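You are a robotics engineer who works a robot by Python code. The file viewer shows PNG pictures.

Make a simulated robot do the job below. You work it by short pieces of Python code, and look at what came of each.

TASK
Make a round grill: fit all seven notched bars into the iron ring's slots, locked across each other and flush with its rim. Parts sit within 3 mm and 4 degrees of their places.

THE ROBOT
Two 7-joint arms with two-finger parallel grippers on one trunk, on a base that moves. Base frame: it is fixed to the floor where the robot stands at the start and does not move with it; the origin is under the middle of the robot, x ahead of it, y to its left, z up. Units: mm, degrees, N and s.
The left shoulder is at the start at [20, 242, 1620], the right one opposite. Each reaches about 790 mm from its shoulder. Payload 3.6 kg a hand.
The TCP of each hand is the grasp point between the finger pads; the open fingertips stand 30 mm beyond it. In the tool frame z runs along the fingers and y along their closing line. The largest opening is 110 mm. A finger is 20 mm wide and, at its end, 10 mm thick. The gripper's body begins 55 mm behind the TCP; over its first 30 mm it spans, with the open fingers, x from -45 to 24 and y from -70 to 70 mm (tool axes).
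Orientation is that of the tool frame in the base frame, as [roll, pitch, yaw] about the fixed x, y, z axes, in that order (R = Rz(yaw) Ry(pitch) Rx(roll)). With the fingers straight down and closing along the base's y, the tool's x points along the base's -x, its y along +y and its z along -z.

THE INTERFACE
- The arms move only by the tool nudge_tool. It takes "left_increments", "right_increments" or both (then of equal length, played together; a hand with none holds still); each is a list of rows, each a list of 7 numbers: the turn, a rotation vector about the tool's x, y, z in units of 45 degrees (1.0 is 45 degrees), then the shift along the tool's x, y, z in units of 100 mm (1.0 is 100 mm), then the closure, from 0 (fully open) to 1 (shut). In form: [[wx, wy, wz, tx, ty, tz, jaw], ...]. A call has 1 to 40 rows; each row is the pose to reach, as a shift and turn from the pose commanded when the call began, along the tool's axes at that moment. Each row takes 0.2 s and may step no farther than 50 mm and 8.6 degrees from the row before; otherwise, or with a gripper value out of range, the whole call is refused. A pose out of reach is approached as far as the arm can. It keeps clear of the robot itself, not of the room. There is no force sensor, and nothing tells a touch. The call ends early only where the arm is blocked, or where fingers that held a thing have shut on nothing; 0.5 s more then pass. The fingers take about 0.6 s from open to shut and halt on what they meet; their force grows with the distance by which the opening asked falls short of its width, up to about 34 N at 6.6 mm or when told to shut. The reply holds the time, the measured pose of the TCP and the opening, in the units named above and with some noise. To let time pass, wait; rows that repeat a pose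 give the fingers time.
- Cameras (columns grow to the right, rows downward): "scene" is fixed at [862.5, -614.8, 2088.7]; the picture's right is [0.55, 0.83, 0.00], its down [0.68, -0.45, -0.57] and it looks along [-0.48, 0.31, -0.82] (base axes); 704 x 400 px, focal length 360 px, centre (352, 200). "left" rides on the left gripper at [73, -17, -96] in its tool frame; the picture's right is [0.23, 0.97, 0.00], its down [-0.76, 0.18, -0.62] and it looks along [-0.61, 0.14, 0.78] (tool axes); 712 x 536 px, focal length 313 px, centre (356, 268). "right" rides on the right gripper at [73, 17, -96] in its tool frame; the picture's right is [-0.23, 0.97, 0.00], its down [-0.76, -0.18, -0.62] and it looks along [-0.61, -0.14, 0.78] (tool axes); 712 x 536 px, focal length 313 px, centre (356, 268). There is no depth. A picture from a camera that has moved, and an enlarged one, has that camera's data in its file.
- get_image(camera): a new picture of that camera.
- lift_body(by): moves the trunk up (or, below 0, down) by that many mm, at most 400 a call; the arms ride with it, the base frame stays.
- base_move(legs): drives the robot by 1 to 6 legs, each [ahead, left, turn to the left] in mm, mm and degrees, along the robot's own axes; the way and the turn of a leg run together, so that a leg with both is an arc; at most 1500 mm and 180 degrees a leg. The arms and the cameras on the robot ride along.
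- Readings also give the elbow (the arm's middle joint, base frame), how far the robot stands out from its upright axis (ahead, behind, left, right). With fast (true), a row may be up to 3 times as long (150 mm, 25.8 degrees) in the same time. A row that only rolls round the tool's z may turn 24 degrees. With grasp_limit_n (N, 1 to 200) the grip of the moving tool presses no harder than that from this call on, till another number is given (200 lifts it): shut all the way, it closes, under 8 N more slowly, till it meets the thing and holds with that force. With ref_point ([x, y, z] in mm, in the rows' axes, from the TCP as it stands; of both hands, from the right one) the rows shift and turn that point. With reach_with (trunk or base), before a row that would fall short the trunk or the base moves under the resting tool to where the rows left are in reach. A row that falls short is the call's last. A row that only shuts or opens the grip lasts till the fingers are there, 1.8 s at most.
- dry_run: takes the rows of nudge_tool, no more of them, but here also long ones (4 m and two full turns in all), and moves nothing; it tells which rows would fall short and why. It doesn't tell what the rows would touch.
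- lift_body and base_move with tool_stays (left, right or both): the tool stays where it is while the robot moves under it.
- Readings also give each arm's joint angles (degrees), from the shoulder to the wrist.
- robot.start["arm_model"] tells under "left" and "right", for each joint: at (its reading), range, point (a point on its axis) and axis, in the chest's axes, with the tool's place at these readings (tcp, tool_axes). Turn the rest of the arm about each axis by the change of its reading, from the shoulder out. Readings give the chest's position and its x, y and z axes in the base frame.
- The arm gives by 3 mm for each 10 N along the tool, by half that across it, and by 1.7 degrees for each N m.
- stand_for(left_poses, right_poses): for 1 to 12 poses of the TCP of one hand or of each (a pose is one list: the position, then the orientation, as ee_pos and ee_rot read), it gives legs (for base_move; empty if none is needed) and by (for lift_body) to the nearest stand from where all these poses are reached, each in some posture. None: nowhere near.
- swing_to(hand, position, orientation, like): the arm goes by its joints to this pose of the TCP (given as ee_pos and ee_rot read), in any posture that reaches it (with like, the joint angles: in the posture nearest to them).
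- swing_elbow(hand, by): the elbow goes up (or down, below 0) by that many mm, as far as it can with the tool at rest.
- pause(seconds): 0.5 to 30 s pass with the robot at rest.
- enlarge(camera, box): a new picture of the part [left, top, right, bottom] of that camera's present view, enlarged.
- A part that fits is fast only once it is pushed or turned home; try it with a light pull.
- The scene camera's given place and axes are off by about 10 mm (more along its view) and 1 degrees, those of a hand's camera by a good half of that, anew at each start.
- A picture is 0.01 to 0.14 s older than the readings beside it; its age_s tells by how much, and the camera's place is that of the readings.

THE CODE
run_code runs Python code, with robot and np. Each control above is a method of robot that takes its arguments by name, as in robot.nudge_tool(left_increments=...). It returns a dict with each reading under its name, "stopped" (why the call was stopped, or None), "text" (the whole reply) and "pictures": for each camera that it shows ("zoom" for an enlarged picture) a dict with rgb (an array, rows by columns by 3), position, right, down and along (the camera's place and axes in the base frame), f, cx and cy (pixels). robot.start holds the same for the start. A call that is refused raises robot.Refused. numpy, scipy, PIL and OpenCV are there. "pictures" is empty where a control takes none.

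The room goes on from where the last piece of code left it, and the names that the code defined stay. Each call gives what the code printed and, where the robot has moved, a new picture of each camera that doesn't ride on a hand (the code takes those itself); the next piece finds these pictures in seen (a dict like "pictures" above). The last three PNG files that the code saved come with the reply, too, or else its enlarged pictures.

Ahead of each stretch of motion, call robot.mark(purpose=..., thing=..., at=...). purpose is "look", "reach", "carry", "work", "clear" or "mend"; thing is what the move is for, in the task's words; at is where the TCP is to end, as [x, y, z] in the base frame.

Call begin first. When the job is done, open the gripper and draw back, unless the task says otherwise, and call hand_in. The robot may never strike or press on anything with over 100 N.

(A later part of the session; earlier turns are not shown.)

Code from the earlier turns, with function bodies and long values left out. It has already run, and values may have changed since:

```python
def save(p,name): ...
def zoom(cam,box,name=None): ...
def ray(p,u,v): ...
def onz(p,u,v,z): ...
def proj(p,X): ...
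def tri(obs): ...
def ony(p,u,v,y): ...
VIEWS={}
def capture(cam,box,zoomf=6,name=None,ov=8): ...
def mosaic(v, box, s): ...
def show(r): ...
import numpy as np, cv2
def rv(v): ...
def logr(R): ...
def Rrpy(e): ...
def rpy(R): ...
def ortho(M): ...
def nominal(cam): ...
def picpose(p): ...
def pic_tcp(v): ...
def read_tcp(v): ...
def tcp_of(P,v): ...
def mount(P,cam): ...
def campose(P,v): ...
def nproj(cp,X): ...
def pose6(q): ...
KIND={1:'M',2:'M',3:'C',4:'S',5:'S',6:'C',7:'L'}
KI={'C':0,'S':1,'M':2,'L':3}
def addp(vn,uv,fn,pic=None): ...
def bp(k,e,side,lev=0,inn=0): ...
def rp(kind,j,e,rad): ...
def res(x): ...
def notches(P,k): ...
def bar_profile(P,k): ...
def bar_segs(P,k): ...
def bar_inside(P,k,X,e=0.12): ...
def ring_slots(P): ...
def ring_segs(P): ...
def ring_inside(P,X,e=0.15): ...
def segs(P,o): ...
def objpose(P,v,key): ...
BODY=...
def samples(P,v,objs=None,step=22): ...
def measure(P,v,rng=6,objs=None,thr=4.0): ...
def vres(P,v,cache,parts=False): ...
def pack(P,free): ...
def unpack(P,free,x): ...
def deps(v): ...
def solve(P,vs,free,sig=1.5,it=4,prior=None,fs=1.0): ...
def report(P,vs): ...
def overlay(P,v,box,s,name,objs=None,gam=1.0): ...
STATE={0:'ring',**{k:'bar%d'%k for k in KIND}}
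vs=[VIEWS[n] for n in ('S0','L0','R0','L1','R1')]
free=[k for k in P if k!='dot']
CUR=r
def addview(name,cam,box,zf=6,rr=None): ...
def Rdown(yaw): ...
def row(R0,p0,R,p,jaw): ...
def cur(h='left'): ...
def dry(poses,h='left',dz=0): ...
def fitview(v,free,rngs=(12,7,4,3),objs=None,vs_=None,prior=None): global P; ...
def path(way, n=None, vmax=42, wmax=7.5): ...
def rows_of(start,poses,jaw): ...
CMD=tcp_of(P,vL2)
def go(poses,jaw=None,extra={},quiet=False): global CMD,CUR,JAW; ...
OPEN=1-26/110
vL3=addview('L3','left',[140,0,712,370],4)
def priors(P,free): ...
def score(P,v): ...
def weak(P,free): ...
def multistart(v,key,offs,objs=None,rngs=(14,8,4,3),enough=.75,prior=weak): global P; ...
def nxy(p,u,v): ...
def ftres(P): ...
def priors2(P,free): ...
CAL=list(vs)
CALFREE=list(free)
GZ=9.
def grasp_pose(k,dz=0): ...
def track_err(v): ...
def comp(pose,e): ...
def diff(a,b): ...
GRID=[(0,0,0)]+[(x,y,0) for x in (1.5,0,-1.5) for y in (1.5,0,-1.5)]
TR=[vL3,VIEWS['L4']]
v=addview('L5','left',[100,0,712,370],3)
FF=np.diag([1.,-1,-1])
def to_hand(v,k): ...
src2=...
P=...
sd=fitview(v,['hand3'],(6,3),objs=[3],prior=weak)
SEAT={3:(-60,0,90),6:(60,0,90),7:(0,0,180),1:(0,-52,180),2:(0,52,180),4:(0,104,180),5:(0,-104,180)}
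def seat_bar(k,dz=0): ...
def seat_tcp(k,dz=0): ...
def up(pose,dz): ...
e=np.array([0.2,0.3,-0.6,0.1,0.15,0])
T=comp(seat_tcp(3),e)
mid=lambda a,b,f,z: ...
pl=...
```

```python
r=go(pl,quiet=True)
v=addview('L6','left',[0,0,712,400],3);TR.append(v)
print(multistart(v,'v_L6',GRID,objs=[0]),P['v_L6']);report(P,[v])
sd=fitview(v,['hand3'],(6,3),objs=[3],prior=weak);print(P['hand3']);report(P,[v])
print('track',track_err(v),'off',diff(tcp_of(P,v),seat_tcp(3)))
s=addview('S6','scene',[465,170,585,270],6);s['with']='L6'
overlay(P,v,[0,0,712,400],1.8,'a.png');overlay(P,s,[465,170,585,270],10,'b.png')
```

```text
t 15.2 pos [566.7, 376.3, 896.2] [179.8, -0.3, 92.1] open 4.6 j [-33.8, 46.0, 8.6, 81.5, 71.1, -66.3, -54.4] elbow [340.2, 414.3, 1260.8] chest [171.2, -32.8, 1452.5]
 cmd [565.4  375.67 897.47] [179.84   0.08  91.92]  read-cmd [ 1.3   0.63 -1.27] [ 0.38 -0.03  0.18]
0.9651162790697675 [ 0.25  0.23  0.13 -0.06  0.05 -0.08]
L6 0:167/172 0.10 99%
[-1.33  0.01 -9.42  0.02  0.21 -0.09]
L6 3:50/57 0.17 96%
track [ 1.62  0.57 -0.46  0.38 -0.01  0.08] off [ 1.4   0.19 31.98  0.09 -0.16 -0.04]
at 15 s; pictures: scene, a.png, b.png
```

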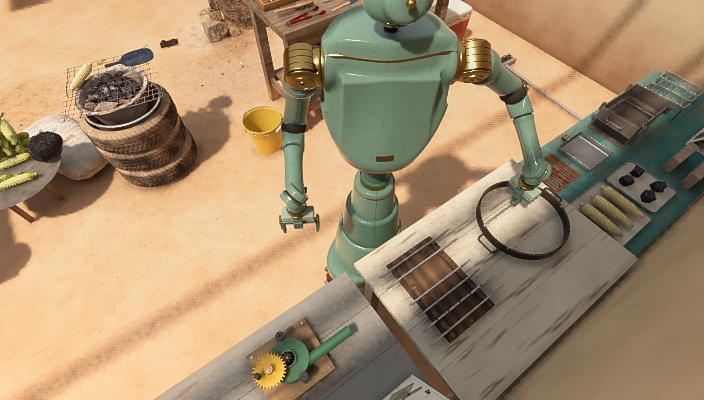

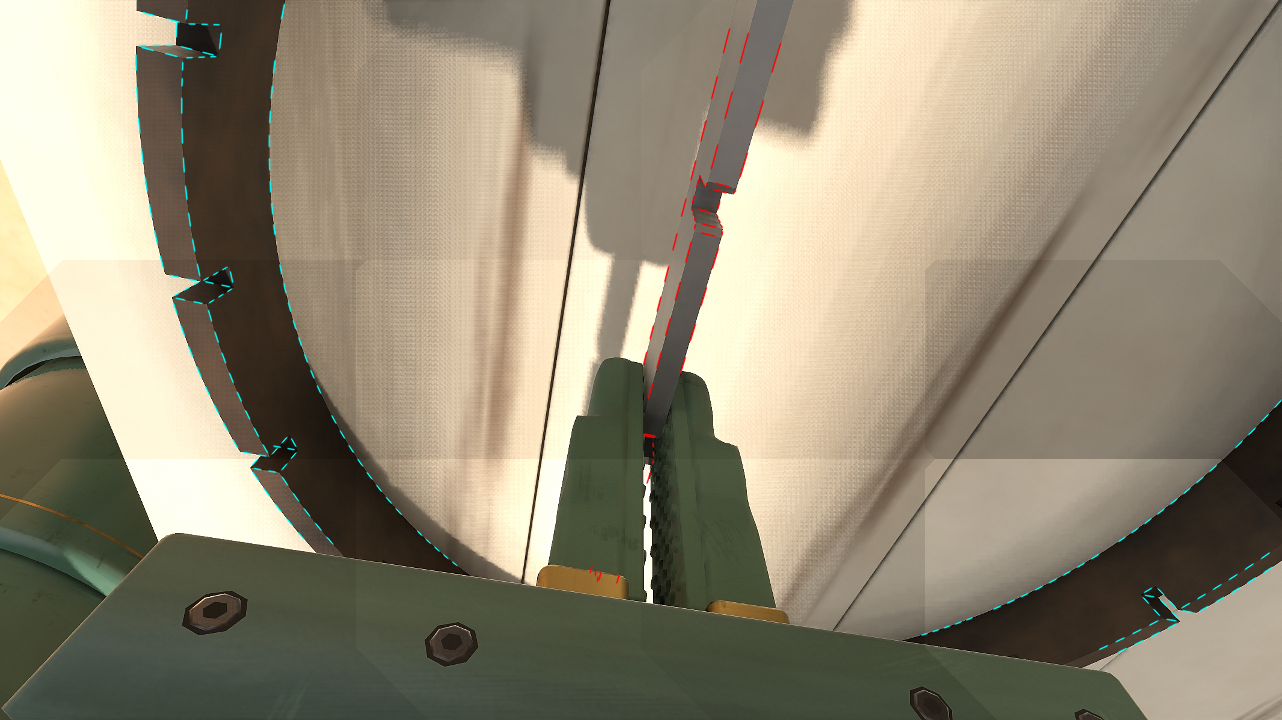

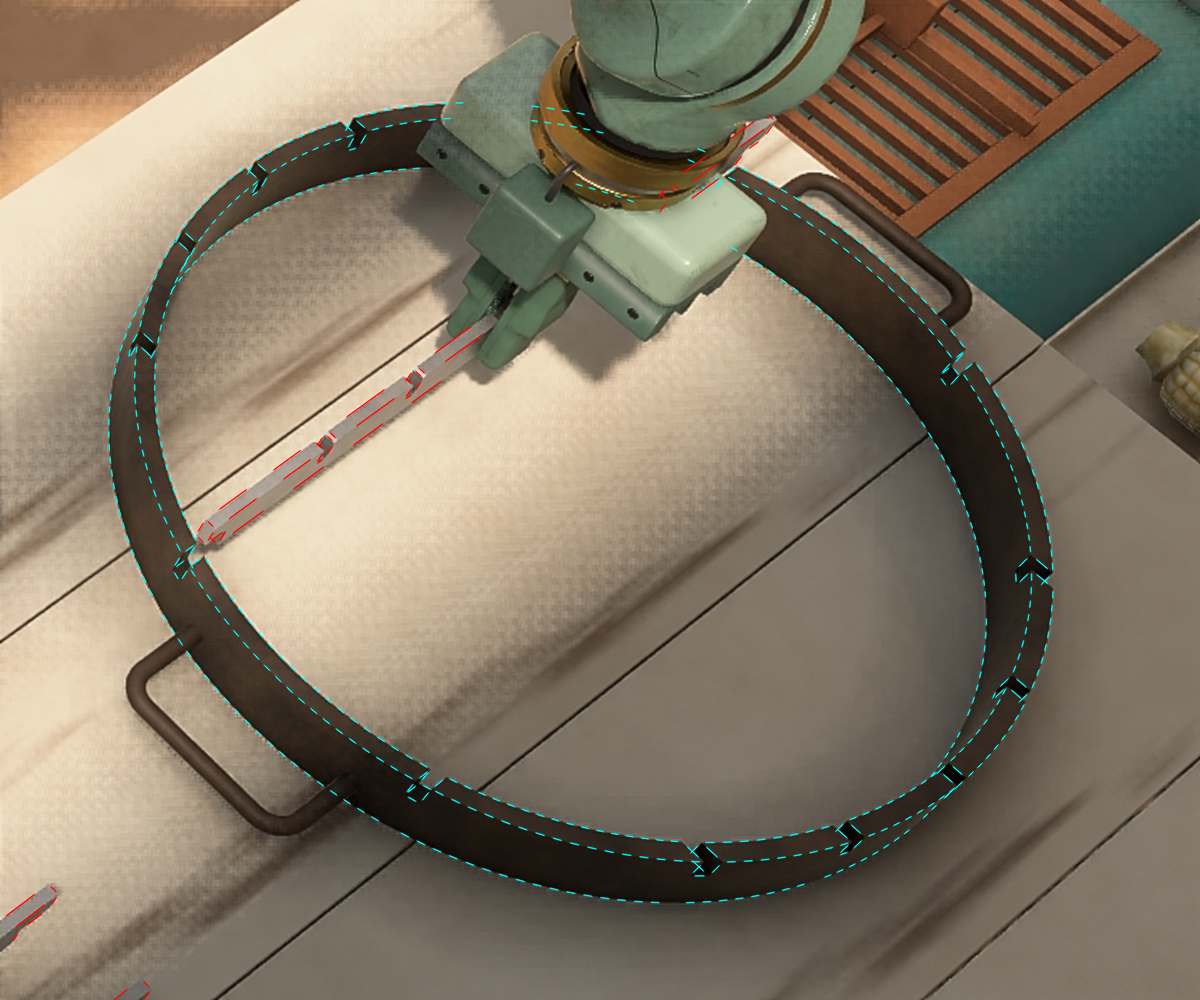

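```python
BODY['left']=np.array([(0,315),(30,305),(62,275),(125,283),(128,297),(250,313),(254,303),(310,308),(352,313),(352,330),(388,335),(392,329),(480,338),(480,350),(572,364),(572,357),(615,362),(625,385),(690,467),(712,490),(712,536),(0,536)])
def weak2(P,free):
    out=[weak(P,free)]
    for k in free:
        if k.startswith('hand'): out.append(P[k][[1,3,5]]/[.15,.15,.3])
        if k.startswith('ring'): out.append(P[k][3:5]/.003)
    return np.concatenate(out)
def barrel(v,k):
    Rs,ps=seat_bar(k);R,p=objpose(P,v,v['objs'][k]);L=P['len'][KI[KIND[k]]]/2-8
    E=[Rs.T@(p+R@np.array([e*L,0,-12])-ps)-[e*L,0,-12] for e in(-1,1)]
    print('bar%d vs seat: along %.2f  across ends %.2f %.2f  height ends %.2f %.2f  rpy'%(k,(E[0][0]+E[1][0])/2,E[0][1],E[1][1],E[0][2],E[1][2]),rpy(Rs.T@R))
    return np.array(E)
NV=[6]
def check(k,new=True,pics=True,scene=True):
    global v,s
    fixed=[o for o,key in STATE.items() if o==0 or key.startswith('in')]
    if new:
        NV[0]+=1;n=NV[0]
        v=addview('L%d'%n,'left',[0,0,712,400],3);TR.append(v)
        sc=multistart(v,'v_L%d'%n,GRID,objs=fixed)
        if sc<.8: print('LOW SCORE',sc)
        fitview(v,[STATE[k]],(10,6,3),objs=[k],prior=weak2)
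        if scene: s=addview('S%d'%n,'scene',[466,172,584,270],6);s['with']=v['name']
    vv=[v,s] if scene else [v]
    fitview(v,[STATE[k],'v_'+v['name']],(4,3,3),objs=fixed+[k],vs_=vv,prior=weak2);report(P,vv)
    print('hand',P[STATE[k]],'v',P['v_'+v['name']]);print('track',track_err(v),'off',diff(tcp_of(P,v),seat_tcp(k)))
    E=barrel(v,k)
    if scene:
        M=s['M'];measure(P,s,5,[0]);Q,_=solve(P,[s],['ring'],prior=lambda Q,f:np.r_[Q['ring'][3:5]/.003,(Q['ring'][2]-P['ring'][2])/.01]);s['M']=M
        print('ring shift seen by scene',(Q['ring']-P['ring'])[[0,1,5]])
    if pics:
        overlay(P,v,[0,0,712,400],1.4,'a.png')
        if scene: save(mosaic(s,[466,172,584,270],8),'b.png')
    return E
check(3,False,False)
save(mosaic(s,[466,172,584,270],8),'b.png')
```

```text
L6 0:166/171 0.10 99% 3:50/52 0.21 96%
S6 0:515/547 0.10 97% 3:49/49 0.14 93%
hand [-1.3   0.   -9.4   0.   -0.04 -0.04] v [ 0.25  0.23  0.13 -0.06  0.05 -0.08]
track [ 1.62  0.57 -0.46  0.38 -0.01  0.08] off [ 1.41  0.17 32.    0.35 -0.16  0.01]
bar3 vs seat: along 0.25  across ends -1.51 -1.44  height ends 31.03 32.96  rpy [-0.17 -0.34  0.01]
ring shift seen by scene [ 0.01 -0.02  0.01]
at 15 s; pictures: b.png
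```

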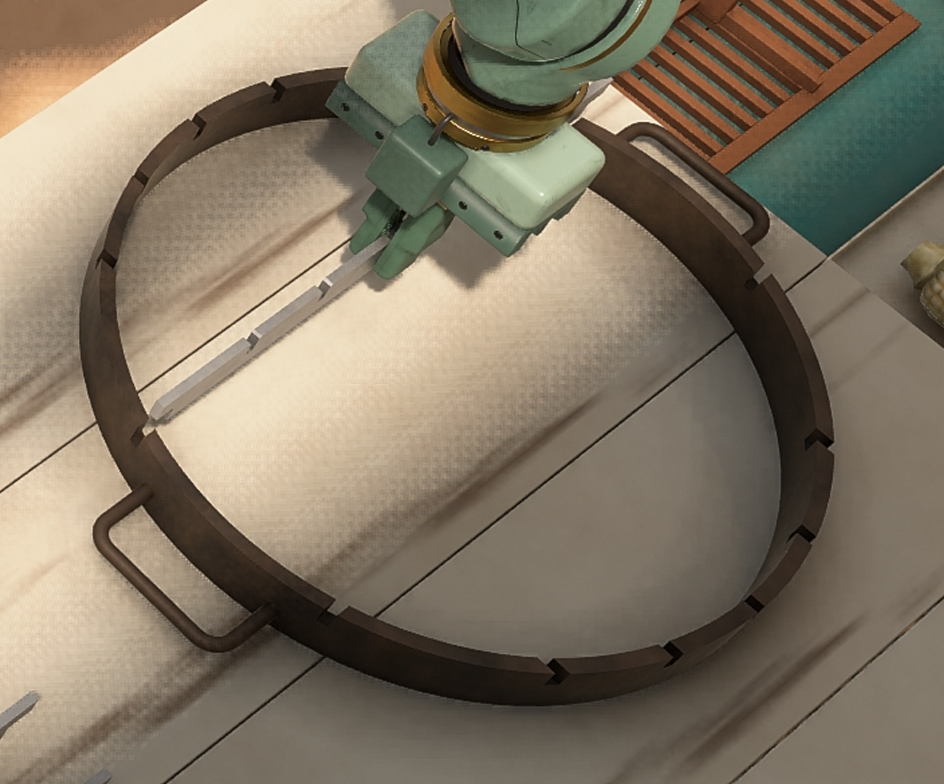

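```python
def servo(k,dz,fr=(.6,.9,1.),gain=1.0,bias=np.zeros(6)):
    d=diff(tcp_of(P,v),seat_tcp(k))-bias;z=d[2]-dz;d=d*gain;d[2]=0
    T=comp(CMD,d)
    return go([up(T,-z*f) for f in fr],quiet=True)
servo(3,26);E=check(3)
```

```text
t 16.2 pos [564.9, 376.5, 890.8] [-179.9, 0.1, 91.9] open 4.6 j [-33.0, 45.6, 8.0, 80.1, 71.5, -65.7, -55.7] elbow [335.4, 409.9, 1255.6] chest [171.3, -32.7, 1452.5]
 cmd [563.99 375.49 891.47] [-179.99    0.42   91.91]  read-cmd [ 0.91  1.01 -0.67] [ 0.32  0.1  -0.01]
L7 0:168/172 0.11 99% 3:49/51 0.22 97%
S7 0:515/549 0.11 98% 3:50/50 0.23 98%
hand [-1.28  0.04 -9.36  0.   -0.12 -0.06] v [ 0.86 -0.2   0.58 -0.02  0.02  0.05]
track [1.28 0.64 0.02 0.29 0.13 0.09] off [-0.37  0.08 26.52 -0.02  0.13 -0.  ]
bar3 vs seat: along 0.09  across ends 0.42 0.40  height ends 26.56 26.49  rpy [ 0.13  0.01 -0.  ]
ring shift seen by scene [-0.02 -0.06  0.01]
at 16 s; pictures: scene, a.png, b.png
```

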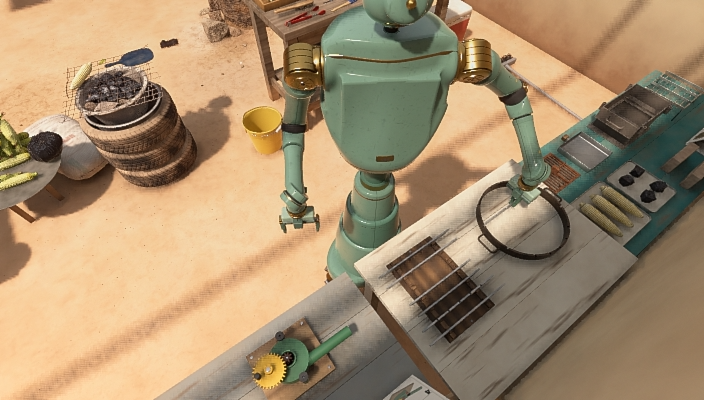

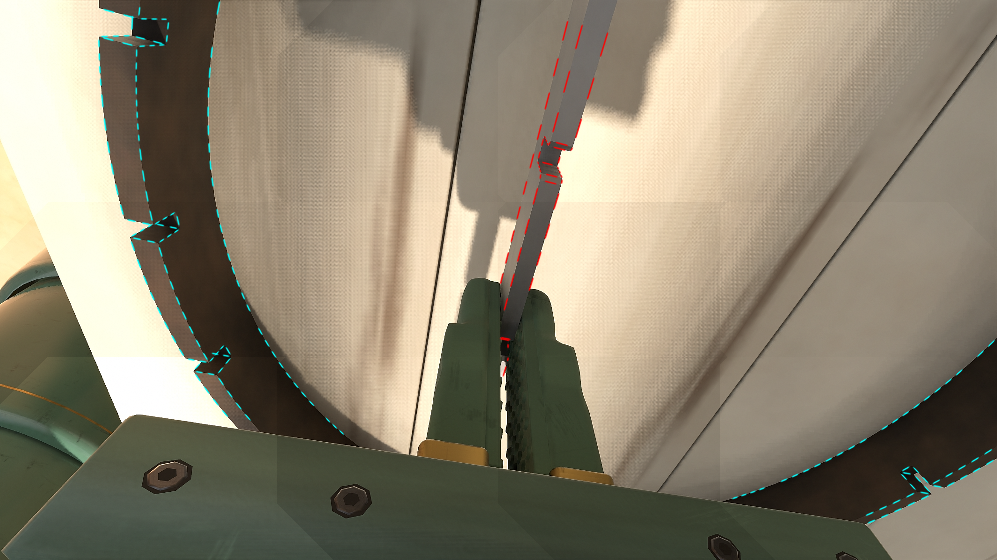

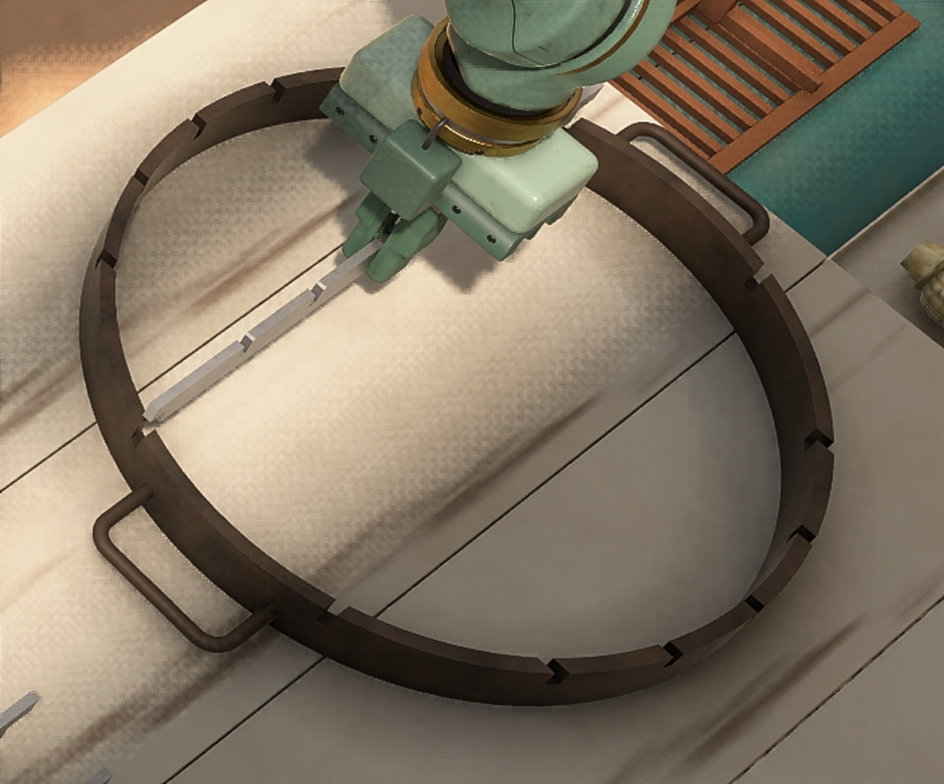

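```python
servo(3,14.2,fr=(.4,.8,1.),gain=.8);E=check(3)
```

```text
t 17.3 pos [564.7, 376.5, 880.1] [179.8, 0.4, 91.9] open 4.6 j [-31.0, 44.4, 6.8, 77.1, 70.7, -63.9, -58.1] elbow [337.2, 406.2, 1249.5] chest [171.4, -32.8, 1452.5]
 cmd [564.29 375.43 879.14] [179.91   0.41  91.91]  read-cmd [0.41 1.07 0.96] [ 0.02 -0.11 -0.01]
L8 0:162/165 0.11 100% 3:48/51 0.20 95%
S8 0:506/542 0.11 96% 3:51/52 0.20 84%
hand [-1.32 -0.   -9.48 -0.01 -0.04 -0.05] v [ 0.76 -0.12 -0.18 -0.03  0.02  0.04]
track [ 1.09  0.46  0.48 -0.01 -0.14  0.06] off [-0.23 -0.18 14.53 -0.38 -0.26 -0.03]
bar3 vs seat: along -0.32  across ends 0.22 0.06  height ends 15.64 13.44  rpy [-0.25  0.39 -0.03]
ring shift seen by scene [-0.02 -0.05  0.01]
at 17 s; pictures: scene, a.png, b.png
```

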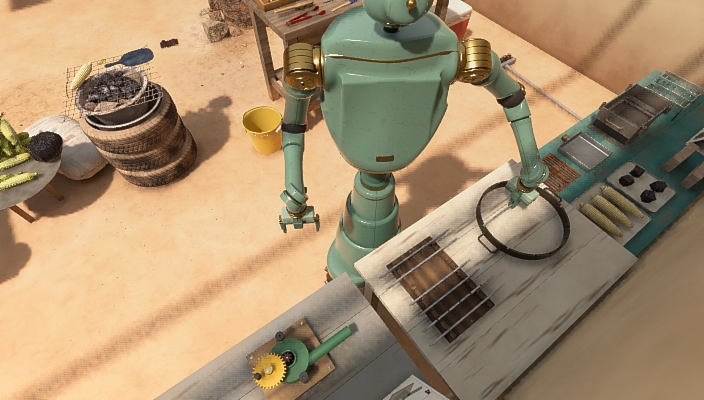

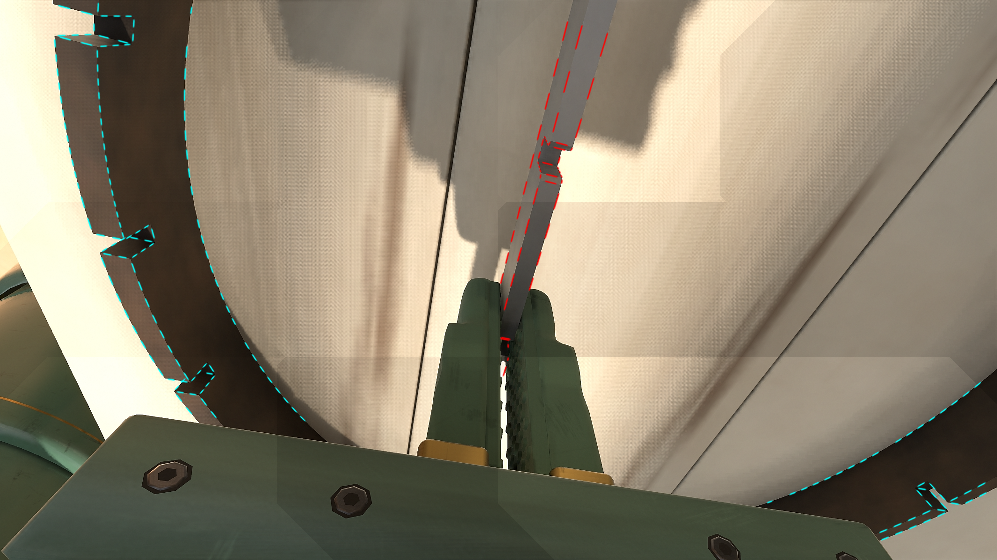

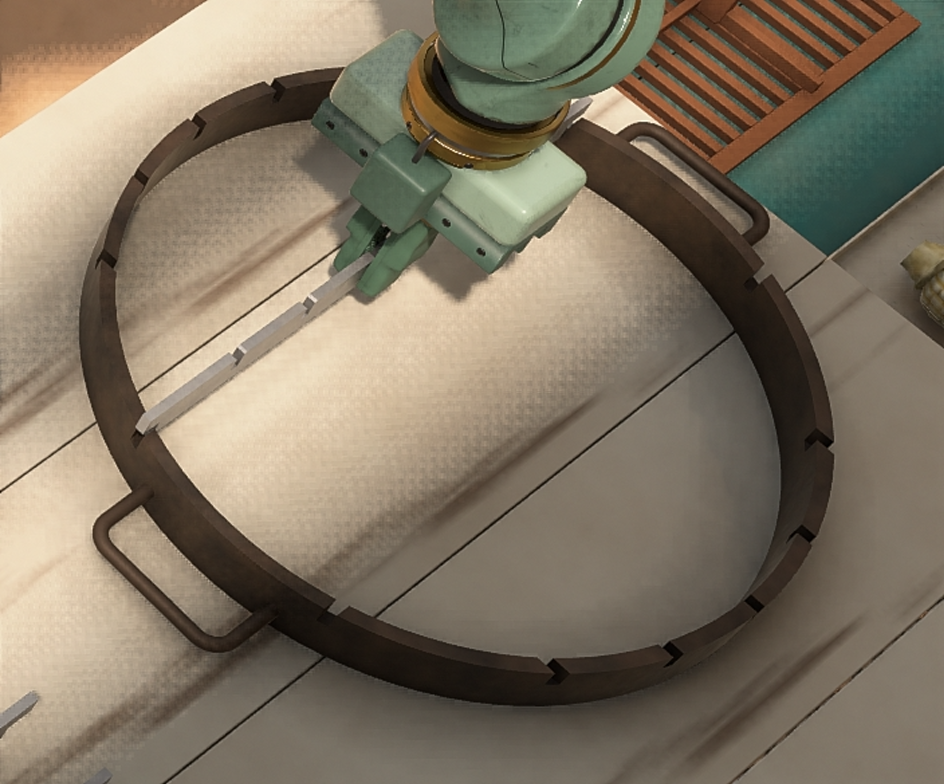

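```python
servo(3,7,fr=(.3,.65,1.),gain=.5);E=check(3)
```

```text
t 18.3 pos [565.0, 376.7, 871.6] [-179.7, 0.0, 92.0] open 4.6 j [-29.0, 43.8, 5.6, 74.6, 70.3, -63.6, -59.1] elbow [343.5, 398.0, 1246.2] chest [171.3, -32.8, 1452.5]
 cmd [564.4  375.52 871.61] [-179.97    0.22   91.92]  read-cmd [ 0.6   1.18 -0.01] [0.21 0.28 0.08]
L9 0:147/152 0.12 100% 3:46/49 0.19 97%
S9 0:506/541 0.10 98% 3:44/46 0.18 81%
hand [-1.31  0.01 -9.42 -0.01 -0.06 -0.07] v [ 0.71 -0.31 -0.08 -0.09 -0.04 -0.01]
track [ 1.48  0.92 -0.13  0.1   0.16  0.05] off [ 0.26  0.37  6.45 -0.06  0.17 -0.04]
bar3 vs seat: along 0.34  across ends -0.10 -0.31  height ends 6.62 6.29  rpy [ 0.17  0.06 -0.04]
ring shift seen by scene [-0.02 -0.04  0.02]
at 18 s; pictures: scene, a.png, b.png
```

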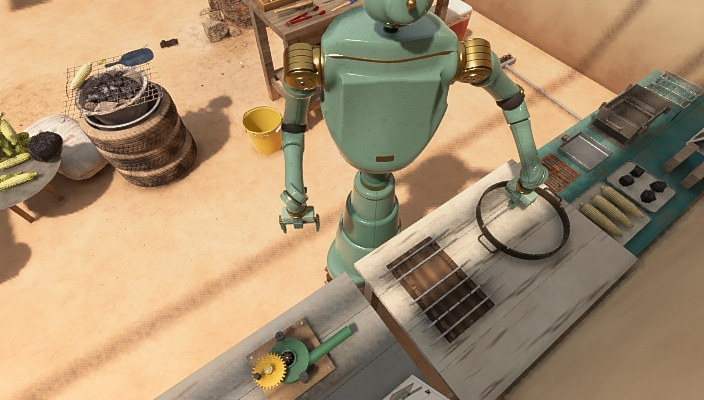

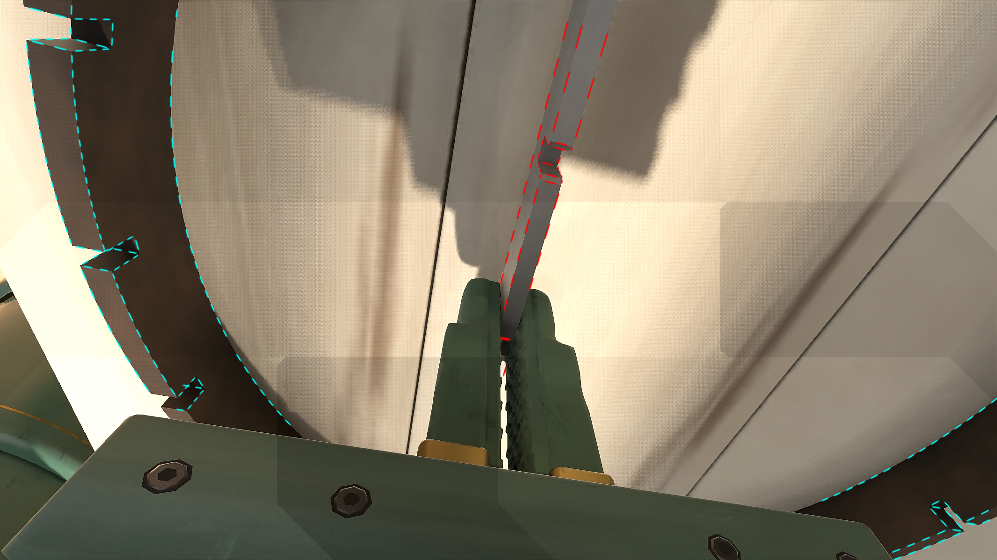

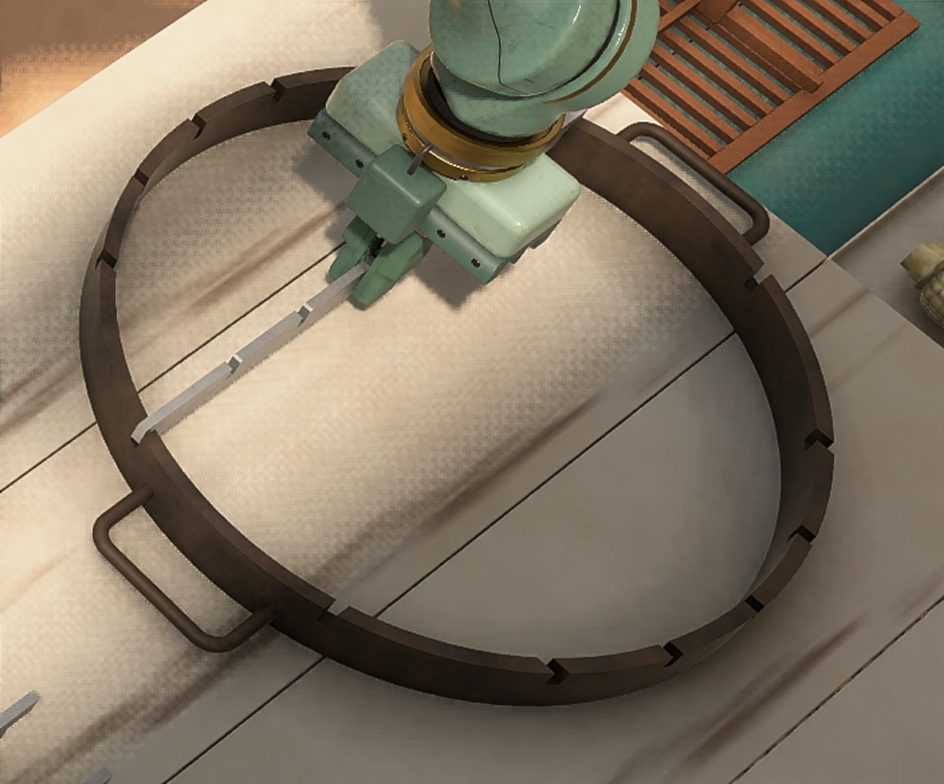

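```python
robot.mark(purpose='work',thing='press the first carrier bar home in the ring slots',at=seat_tcp(3)[1].round().tolist())
servo(3,-2.5,fr=(.4,.75,1.),gain=.5);E=check(3)
```

```text
t 19.1 pos [563.4, 377.5, 865.5] [-179.8, 0.0, 91.9] open 4.6 j [-27.6, 43.2, 4.9, 72.3, 70.0, -62.7, -60.8] elbow [341.0, 395.3, 1238.6] chest [170.0, -32.4, 1453.9]
 cmd [564.27 375.34 862.66] [179.95   0.19  91.94]  read-cmd [-0.87  2.16  2.84] [ 0.18  0.26 -0.04]
L10 0:132/136 0.13 99% 3:45/50 0.17 100%
S10 0:511/540 0.10 97% 3:46/48 0.18 82%
hand [-1.31  0.01 -9.44 -0.01 -0.05 -0.06] v [ 1.96 -0.15 -0.04 -0.05 -0.02 -0.  ]
track [ 1.32  1.7   2.25  0.04  0.18 -0.  ] off [-0.03  0.96 -0.14 -0.1   0.11 -0.07]
bar3 vs seat: along 0.93  across ends 0.24 -0.15  height ends 0.13 -0.40  rpy [ 0.12  0.09 -0.07]
ring shift seen by scene [-0.02 -0.05  0.02]
at 19 s; pictures: scene, a.png, b.png
```

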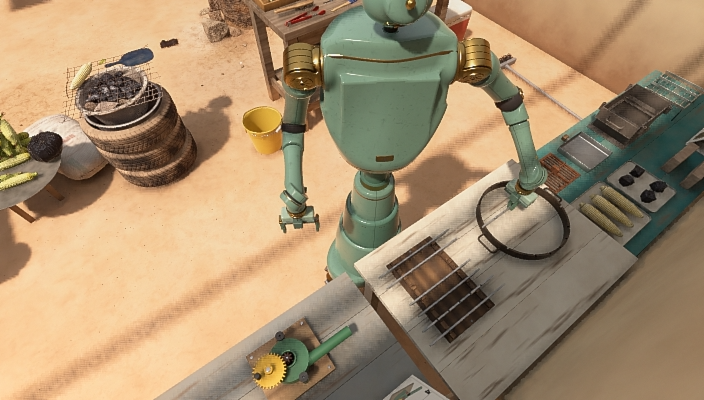

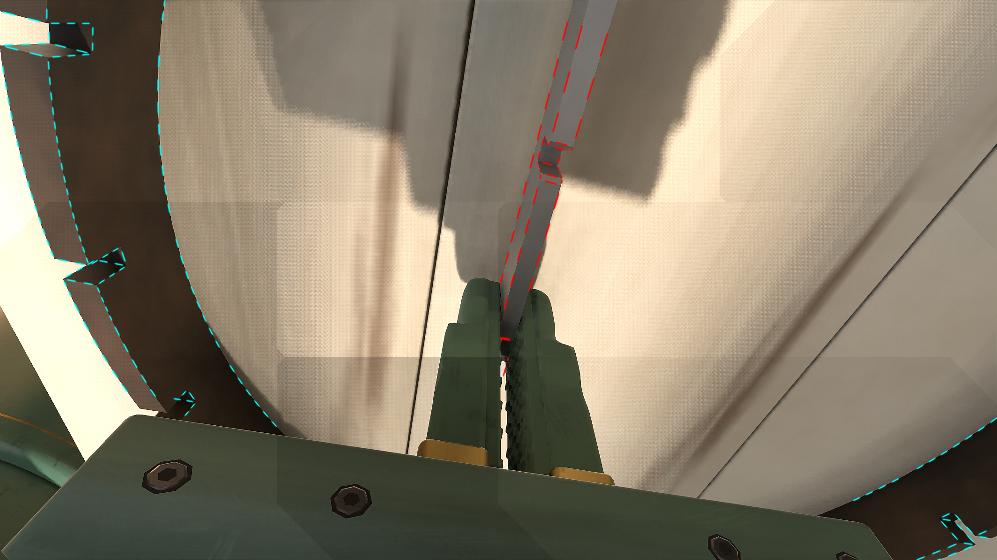

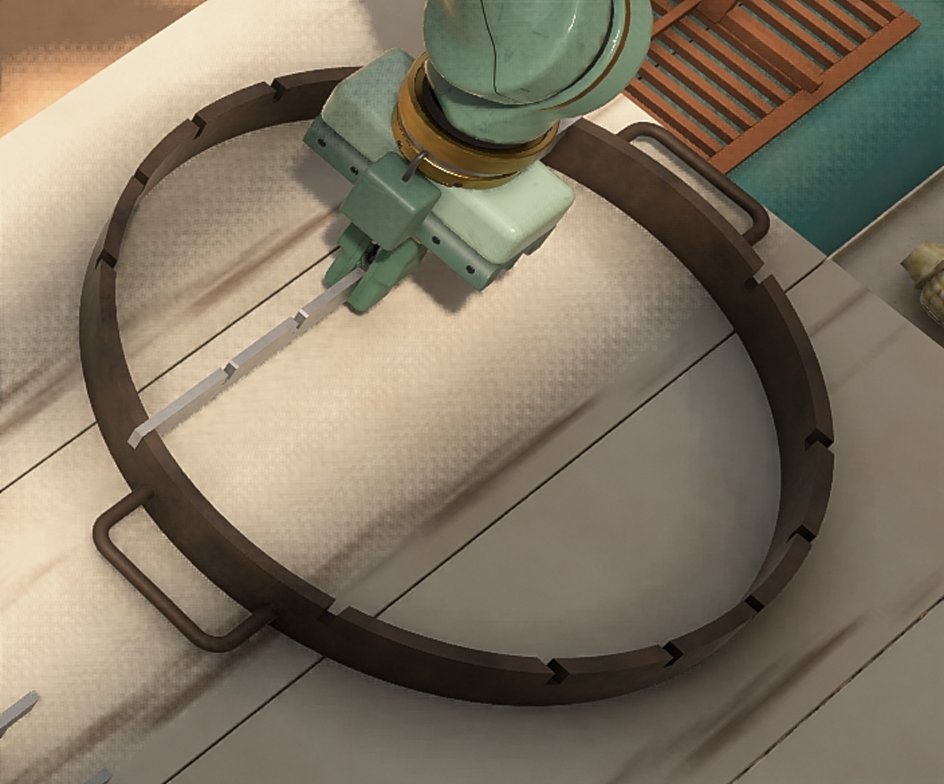

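```python
robot.mark(purpose='work',thing='light pull on the first carrier bar',at=seat_tcp(3,2)[1].round().tolist())
T=(CMD[0],CMD[1]+[0,-0.4,0])
go([up(T,2.5),up(T,4.5)],quiet=True);E=check(3,pics=False)
save(mosaic(s,[466,172,584,270],6),'b.png')
```

```text
t 19.8 pos [565.4, 377.2, 867.3] [-179.7, 0.0, 91.9] open 4.6 j [-28.2, 43.4, 5.0, 73.3, 70.0, -63.0, -60.0] elbow [341.3, 396.8, 1242.9] chest [171.1, -32.4, 1452.8]
 cmd [564.27 374.94 867.16] [179.95   0.19  91.94]  read-cmd [1.13 2.26 0.14] [ 0.18  0.36 -0.04]
L11 0:136/141 0.15 100% 3:45/51 0.17 100%
S11 0:507/538 0.10 97% 3:43/46 0.19 83%
hand [-1.32  0.01 -9.54 -0.01 -0.06 -0.08] v [ 1.22 -0.   -0.64 -0.06 -0.05  0.04]
track [ 1.17  1.57 -0.48  0.05  0.23  0.02] off [-0.18  0.43  1.53 -0.07  0.16 -0.06]
bar3 vs seat: along 0.41  across ends 0.40 0.05  height ends 1.72 1.34  rpy [ 0.16  0.07 -0.06]
ring shift seen by scene [-0.02 -0.05  0.02]
at 20 s; pictures: scene, b.png
```

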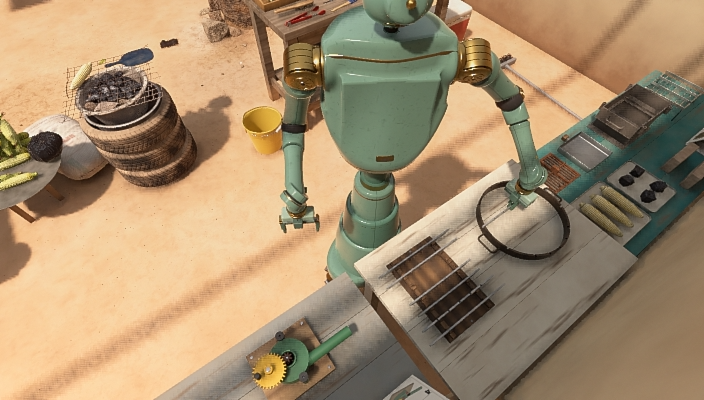

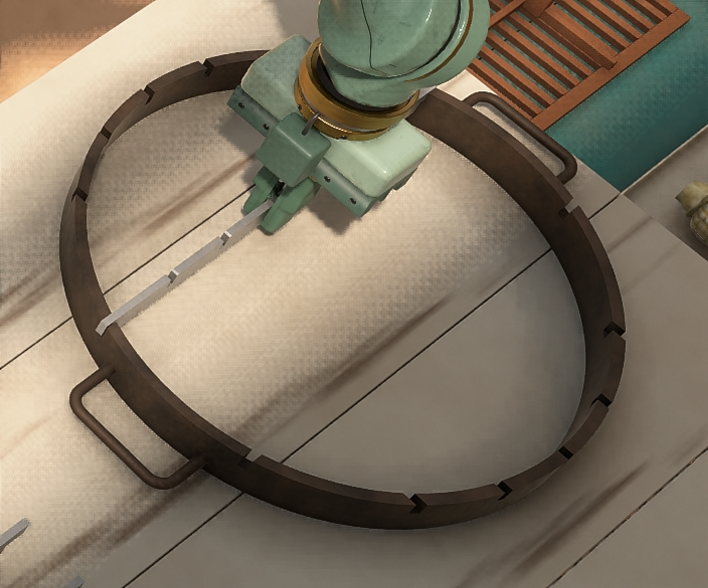

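```python
robot.mark(purpose='work',thing='press the first carrier bar home in the ring slots',at=seat_tcp(3)[1].round().tolist())
T=(CMD[0],CMD[1]+[0.15,-0.5,-1.55]);TSEAT=T
go([up(T,-1),up(T,-5),up(T,-9)],quiet=True);E=check(3,pics=False)
robot.mark(purpose='work',thing='light pull on the first carrier bar',at=seat_tcp(3,1)[1].round().tolist())
if CUR['stopped'] is None:
    go([up(T,-3),up(T,1.2)],quiet=True);E=check(3,pics=False)
save(mosaic(s,[466,172,584,270],6),'b.png')
```

```text
t 20.7 pos [565.7, 377.6, 865.4] [180.0, -0.1, 92.0] open 4.6 j [-27.4, 43.2, 4.7, 72.2, 69.8, -62.6, -60.7] elbow [342.1, 396.4, 1241.1] chest [169.5, -32.4, 1454.0]
 cmd [564.42 374.44 856.61] [179.95   0.19  91.94]  read-cmd [1.28 3.16 8.79] [0.29 0.06 0.06]
L12 0:132/137 0.14 100% 3:44/50 0.12 100%
S12 0:507/538 0.10 98% 3:45/48 0.15 88%
hand [-1.32 -0.   -9.48 -0.    0.1  -0.09] v [ 0.3  -0.55  0.1  -0.13 -0.   -0.05]
track [1.45 2.27 8.28 0.13 0.01 0.07] off [ 0.26  0.65 -0.2  -0.15 -0.06 -0.03]
bar3 vs seat: along 0.58  across ends -0.23 -0.38  height ends 0.24 -0.64  rpy [-0.05  0.15 -0.03]
ring shift seen by scene [-0.02 -0.05  0.03]
t 21.5 pos [564.9, 375.4, 867.3] [-179.9, 0.1, 92.0] open 4.6 j [-28.0, 43.5, 4.7, 73.4, 70.0, -63.0, -59.7] elbow [342.7, 399.4, 1239.8] chest [170.7, -32.1, 1452.5]
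 cmd [564.42 374.44 866.81] [179.95   0.19  91.94]  read-cmd [0.48 0.96 0.49] [0.08 0.16 0.06]
L13 0:136/141 0.13 100% 3:45/49 0.14 100%
S13 0:510/540 0.11 98% 3:44/46 0.18 77%
hand [-1.34 -0.02 -9.54 -0.01  0.1  -0.06] v [ 1.02  0.19 -0.37 -0.01  0.07  0.02]
track [ 1.62  0.64 -0.23  0.04  0.25  0.04] off [ 0.46 -1.    1.42 -0.25  0.18 -0.02]
bar3 vs seat: along -1.10  across ends -0.31 -0.40  height ends 2.13 0.73  rpy [ 0.18  0.25 -0.02]
ring shift seen by scene [-0.02 -0.05  0.02]
at 21 s; pictures: scene, b.png
```

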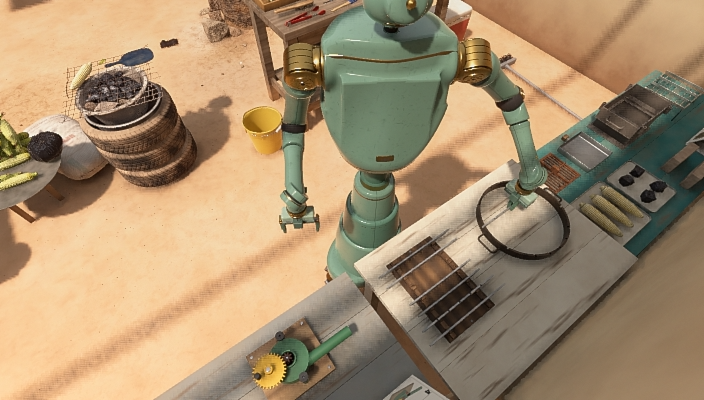

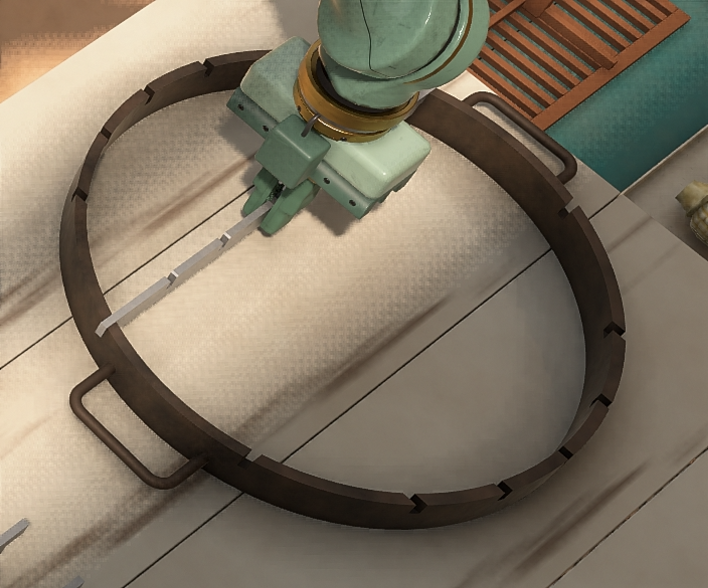

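```python
robot.mark(purpose='work',thing='press the first carrier bar home in the ring slots',at=seat_tcp(3)[1].round().tolist())
T=(CMD[0],CMD[1]+[-0.25,0.75,0])
go([up(T,-.7),up(T,-2.2)],quiet=True);E=check(3,pics=False)
save(mosaic(s,[466,172,584,270],6),'b.png')
```

```text
t 22.1 pos [565.0, 378.0, 864.3] [-179.9, 0.0, 92.0] open 4.6 j [-27.9, 43.4, 4.7, 72.9, 69.9, -62.7, -60.1] elbow [343.3, 397.9, 1243.6] chest [171.1, -31.9, 1452.6]
 cmd [564.17 375.19 864.61] [179.95   0.19  91.94]  read-cmd [ 0.83  2.81 -0.31] [0.18 0.16 0.06]
L14 0:135/140 0.12 99% 3:45/50 0.13 97%
S14 0:506/537 0.10 98% 3:44/47 0.19 84%
hand [-1.35 -0.02 -9.66 -0.    0.05 -0.08] v [ 0.82 -0.06  0.17 -0.09  0.06 -0.05]
track [1.25 1.43 0.42 0.08 0.23 0.06] off [-0.17  0.53 -0.24 -0.16  0.16 -0.02]
bar3 vs seat: along 0.48  across ends 0.27 0.16  height ends 0.21 -0.67  rpy [ 0.17  0.16 -0.02]
ring shift seen by scene [-0.03 -0.05  0.02]
at 22 s; pictures: scene, b.png
```

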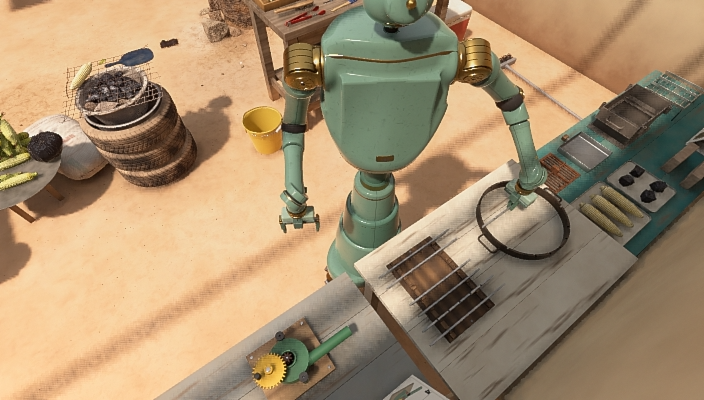

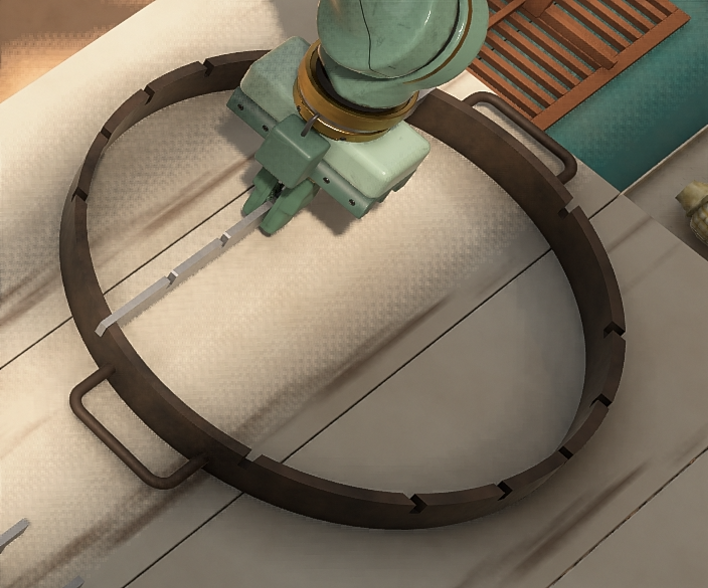

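```python
def released(k):
    Rr_,pr_=pose6(P[STATE[0]]);R,p=objpose(P,v,v['objs'][k]);P['in%d'%k]=np.r_[Rr_.T@(p-pr_),rpy(Rr_.T@R)];STATE[k]='in%d'%k
robot.mark(purpose='clear',thing='first notched carrier bar',at=up(CMD,50)[1].round().tolist())
go([CMD],OPEN,quiet=True);released(3)
G=grasp_pose(6)
robot.mark(purpose='reach',thing='second notched carrier bar in the rack',at=G[1].round().tolist())
pl=path([CMD,up(CMD,36),mid(CMD,G,.13,940),mid(CMD,G,.6,962),up(G,90)])
print(robot.dry_run(left_increments=rows_of(CMD,pl,OPEN))['text'])
if CUR['left_opening']>22: go(pl,quiet=True)
```

```text
t 22.7 pos [565.1, 377.9, 864.1] [-179.9, 0.1, 92.0] open 25.8 j [-27.8, 43.4, 4.6, 72.7, 69.9, -62.6, -60.3] elbow [343.3, 397.9, 1243.6] chest [170.8, -32.1, 1452.6]
 cmd [564.17 375.19 864.61] [179.95   0.19  91.94]  read-cmd [ 0.93  2.71 -0.51] [0.08 0.16 0.06]
every row is in reach
t 26.2 pos [744.4, -82.2, 963.1] [-179.8, 0.0, 91.9] open 25.8 j [44.2, 9.4, -30.4, 38.1, 55.0, -91.6, -20.5] elbow [527.0, 85.3, 1246.0] chest [170.9, -32.4, 1452.4]
 cmd [743.35 -84.5  962.63] [180.     0.    91.95]  read-cmd [1.05 2.3  0.47] [-0.01  0.2  -0.05]
at 26 s; pictures: scene
```

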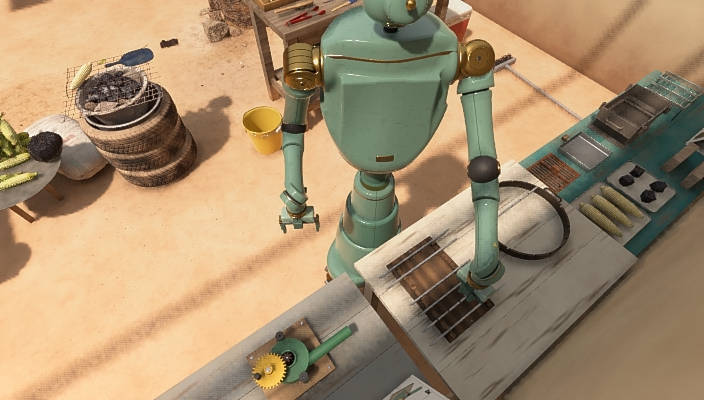

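```python
r=robot.lift_body(by=-155,tool_stays='left');show(r);CUR=r;r['cmd']=CMD
def rackview():
    global v
    NV[0]+=1;n=NV[0]
    v=addview('L%d'%n,'left',[0,0,712,370],3);TR.append(v)
    sc=multistart(v,'v_L%d'%n,GRID,objs=[o for o,key in STATE.items() if key.startswith('bar')])
    print('score',sc,P['v_L%d'%n]);report(P,[v]);print('track',track_err(v))
    overlay(P,v,[0,0,712,370],1.4,'a.png')
rackview()
```

```text
clock: 28.9
left_ee_pos: [744.8, -82.5, 963.3]
left_ee_rot: [-180.0, 0.1, 92.0]
left_opening: 25.8
left_joint angles: [42.2, 12.8, -17.8, 77.6, 80.1, -144.7, 14.4]
left_elbow: [538.0, 105.1, 1072.9]
right_ee_pos: [219.9, -405.7, 774.6]
right_ee_rot: [-179.9, 0.0, 150.3]
right_opening: 109.8
right_joint angles: [-20.3, 13.1, 1.1, 111.5, 45.7, -105.4, 37.1]
right_elbow: [-37.3, -275.5, 1010.2]
trunk travel left (down, up): [-411.0, 352.0]
robot x, y, heading: [168.2, -30.6, -29.9]
stands out: [588.0, 307.0, 367.0, 370.0]
chest position: [187.7, -41.9, 1296.8]
chest axes: [[0.866, -0.4956, -0.0668], [0.4968, 0.8679, 0.0], [0.058, -0.0332, 0.9978]]
score 0.9139784946236559 [-0.36 -0.24 -0.12 -0.01  0.1  -0.06]
L15 1:25/27 0.19 96% 2:49/50 0.06 100% 4:67/73 0.08 100% 5:48/58 0.08 95% 6:102/102 0.10 96% 7:60/62 0.04 100%
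track [ 1.11  0.31 -0.   -0.15  0.14  0.04]
at 29 s; pictures: scene, a.png
```

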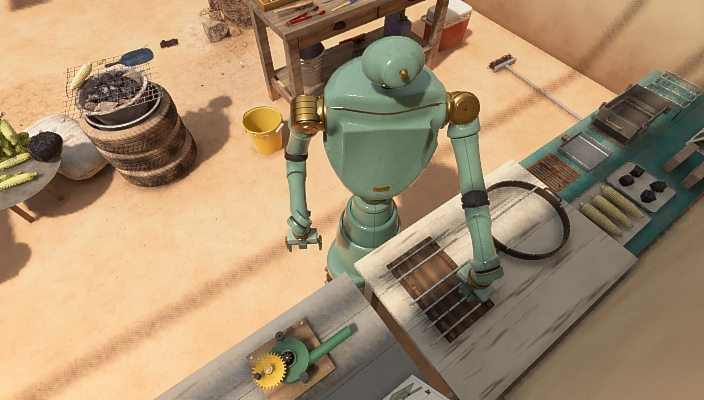

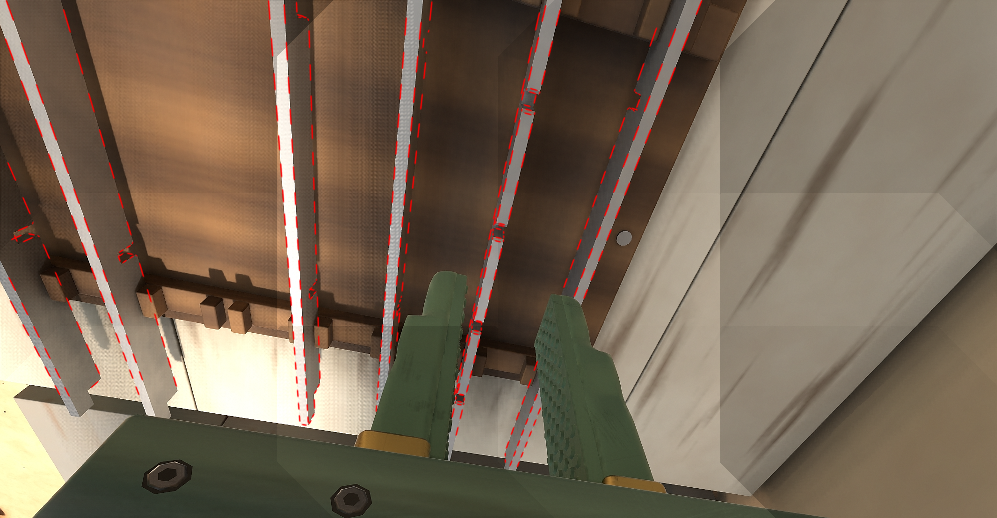

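```python
EG=np.array([1.0,0.7,0,0.0,0.15,0.03])
G=comp(grasp_pose(6),EG)
pl=path([CMD,up(G,30),up(G,3)],vmax=34)+[G]
go(pl,quiet=True);rackview();d=diff(tcp_of(P,v),grasp_pose(6));print('off',d)
def grip(k):
    P['hand%d'%k]=to_hand(v,k)*[1,0,1,0,1,0]
    go([CMD],1.0,quiet=True);STATE[k]='hand%d'%k
    rackview();print('if unmoved',to_hand(v,k));P['hand%d'%k]=to_hand(v,k)*[1,0,1,0,1,0]
    fitview(v,['hand%d'%k],(8,4,3),objs=[k],prior=weak2);print('hand',P['hand%d'%k]);report(P,[v]);overlay(P,v,[0,0,712,370],1.4,'a.png')
if abs(d[0])<1.2 and abs(d[1])<3 and abs(d[2])<2: grip(6)
```

```text
t 30.7 pos [741.9, -84.4, 870.5] [179.7, -0.2, 92.0] open 25.8 j [39.3, 13.3, -23.8, 65.4, 62.6, -116.4, -4.2] elbow [529.7, 111.3, 1062.7] chest [187.6, -41.7, 1297.0]
 cmd [742.35 -85.2  872.63] [179.85   0.01  91.92]  read-cmd [-0.45  0.8  -2.13] [ 0.21 -0.14  0.08]
score 0.9122137404580153 [-0.07 -0.13  0.08 -0.02  0.05  0.  ]
L16 4:50/59 0.05 100% 5:60/65 0.06 98% 6:81/83 0.17 100% 7:50/54 0.09 100%
track [ 0.41  0.56 -2.1   0.17 -0.13  0.08]
off [-0.59 -0.14 -2.1   0.17 -0.28  0.05]
at 31 s; pictures: scene, a.png
```

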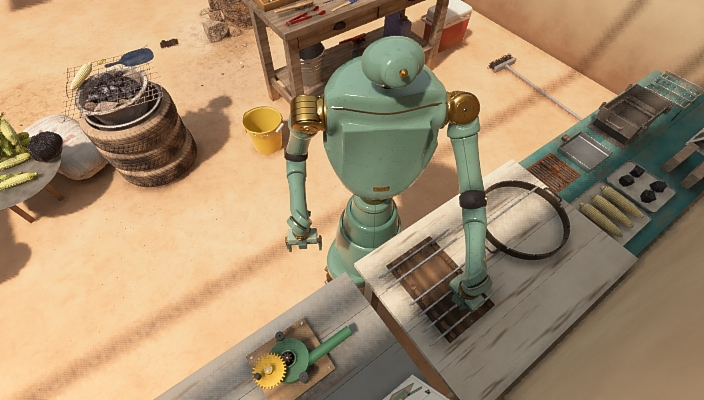

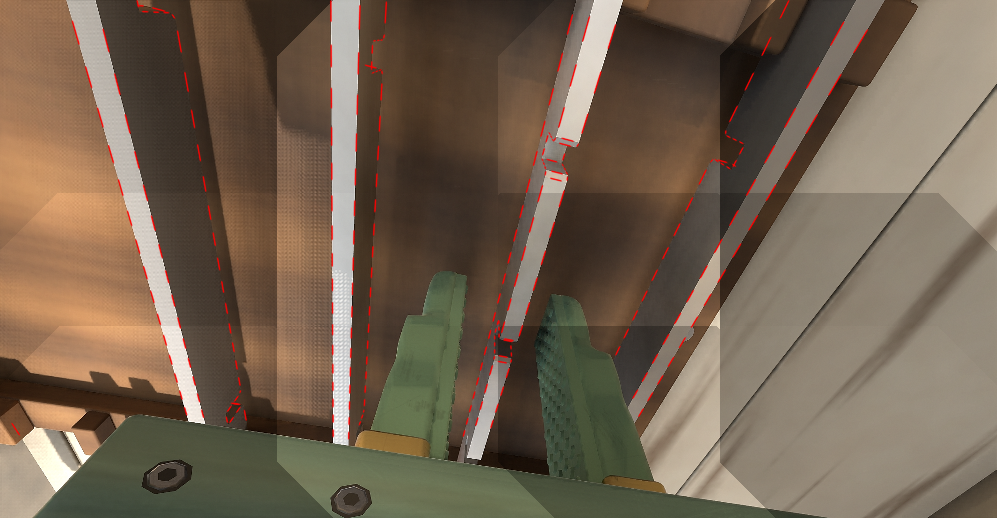

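```python
grip(6)
ES=np.array([1.2,0.8,-0.3,0.1,0.12,0.05])
def carry_path(k,hz=30,zt=936):
    T=comp(seat_tcp(k),ES)
    return [up(CMD,5),up(CMD,16)]+path([up(CMD,16),up(CMD,42),mid(CMD,T,.1,zt),mid(CMD,T,.88,zt),up(T,54),up(T,hz+8)])+[up(T,hz+2),up(T,hz)]
pl=carry_path(6);print(len(pl),robot.dry_run(left_increments=rows_of(CMD,pl,1))['text'])
```

```text
t 31.7 pos [742.2, -84.4, 871.0] [179.7, -0.2, 92.0] open 4.6 j [39.4, 13.3, -23.8, 65.4, 62.7, -116.5, -4.1] elbow [530.3, 112.2, 1066.5] chest [187.6, -41.7, 1297.0]
 cmd [742.35 -85.2  872.63] [179.85   0.01  91.92]  read-cmd [-0.15  0.8  -1.63] [ 0.21 -0.14  0.08]
score 0.8888888888888888 [-0.05 -0.14  0.06 -0.01  0.06  0.01]
L17 4:49/59 0.06 97% 5:61/65 0.08 100% 7:61/64 0.08 100%
track [ 0.73  0.56 -1.63  0.19 -0.12  0.1 ]
if unmoved [ 0.1  -0.23 -7.37  0.36  0.18 -0.07]
hand [ 0.08  0.01 -7.37  0.04  0.27 -0.06]
L17 6:48/48 0.13 97%
19 every row is in reach
at 32 s; pictures: scene, a.png
```

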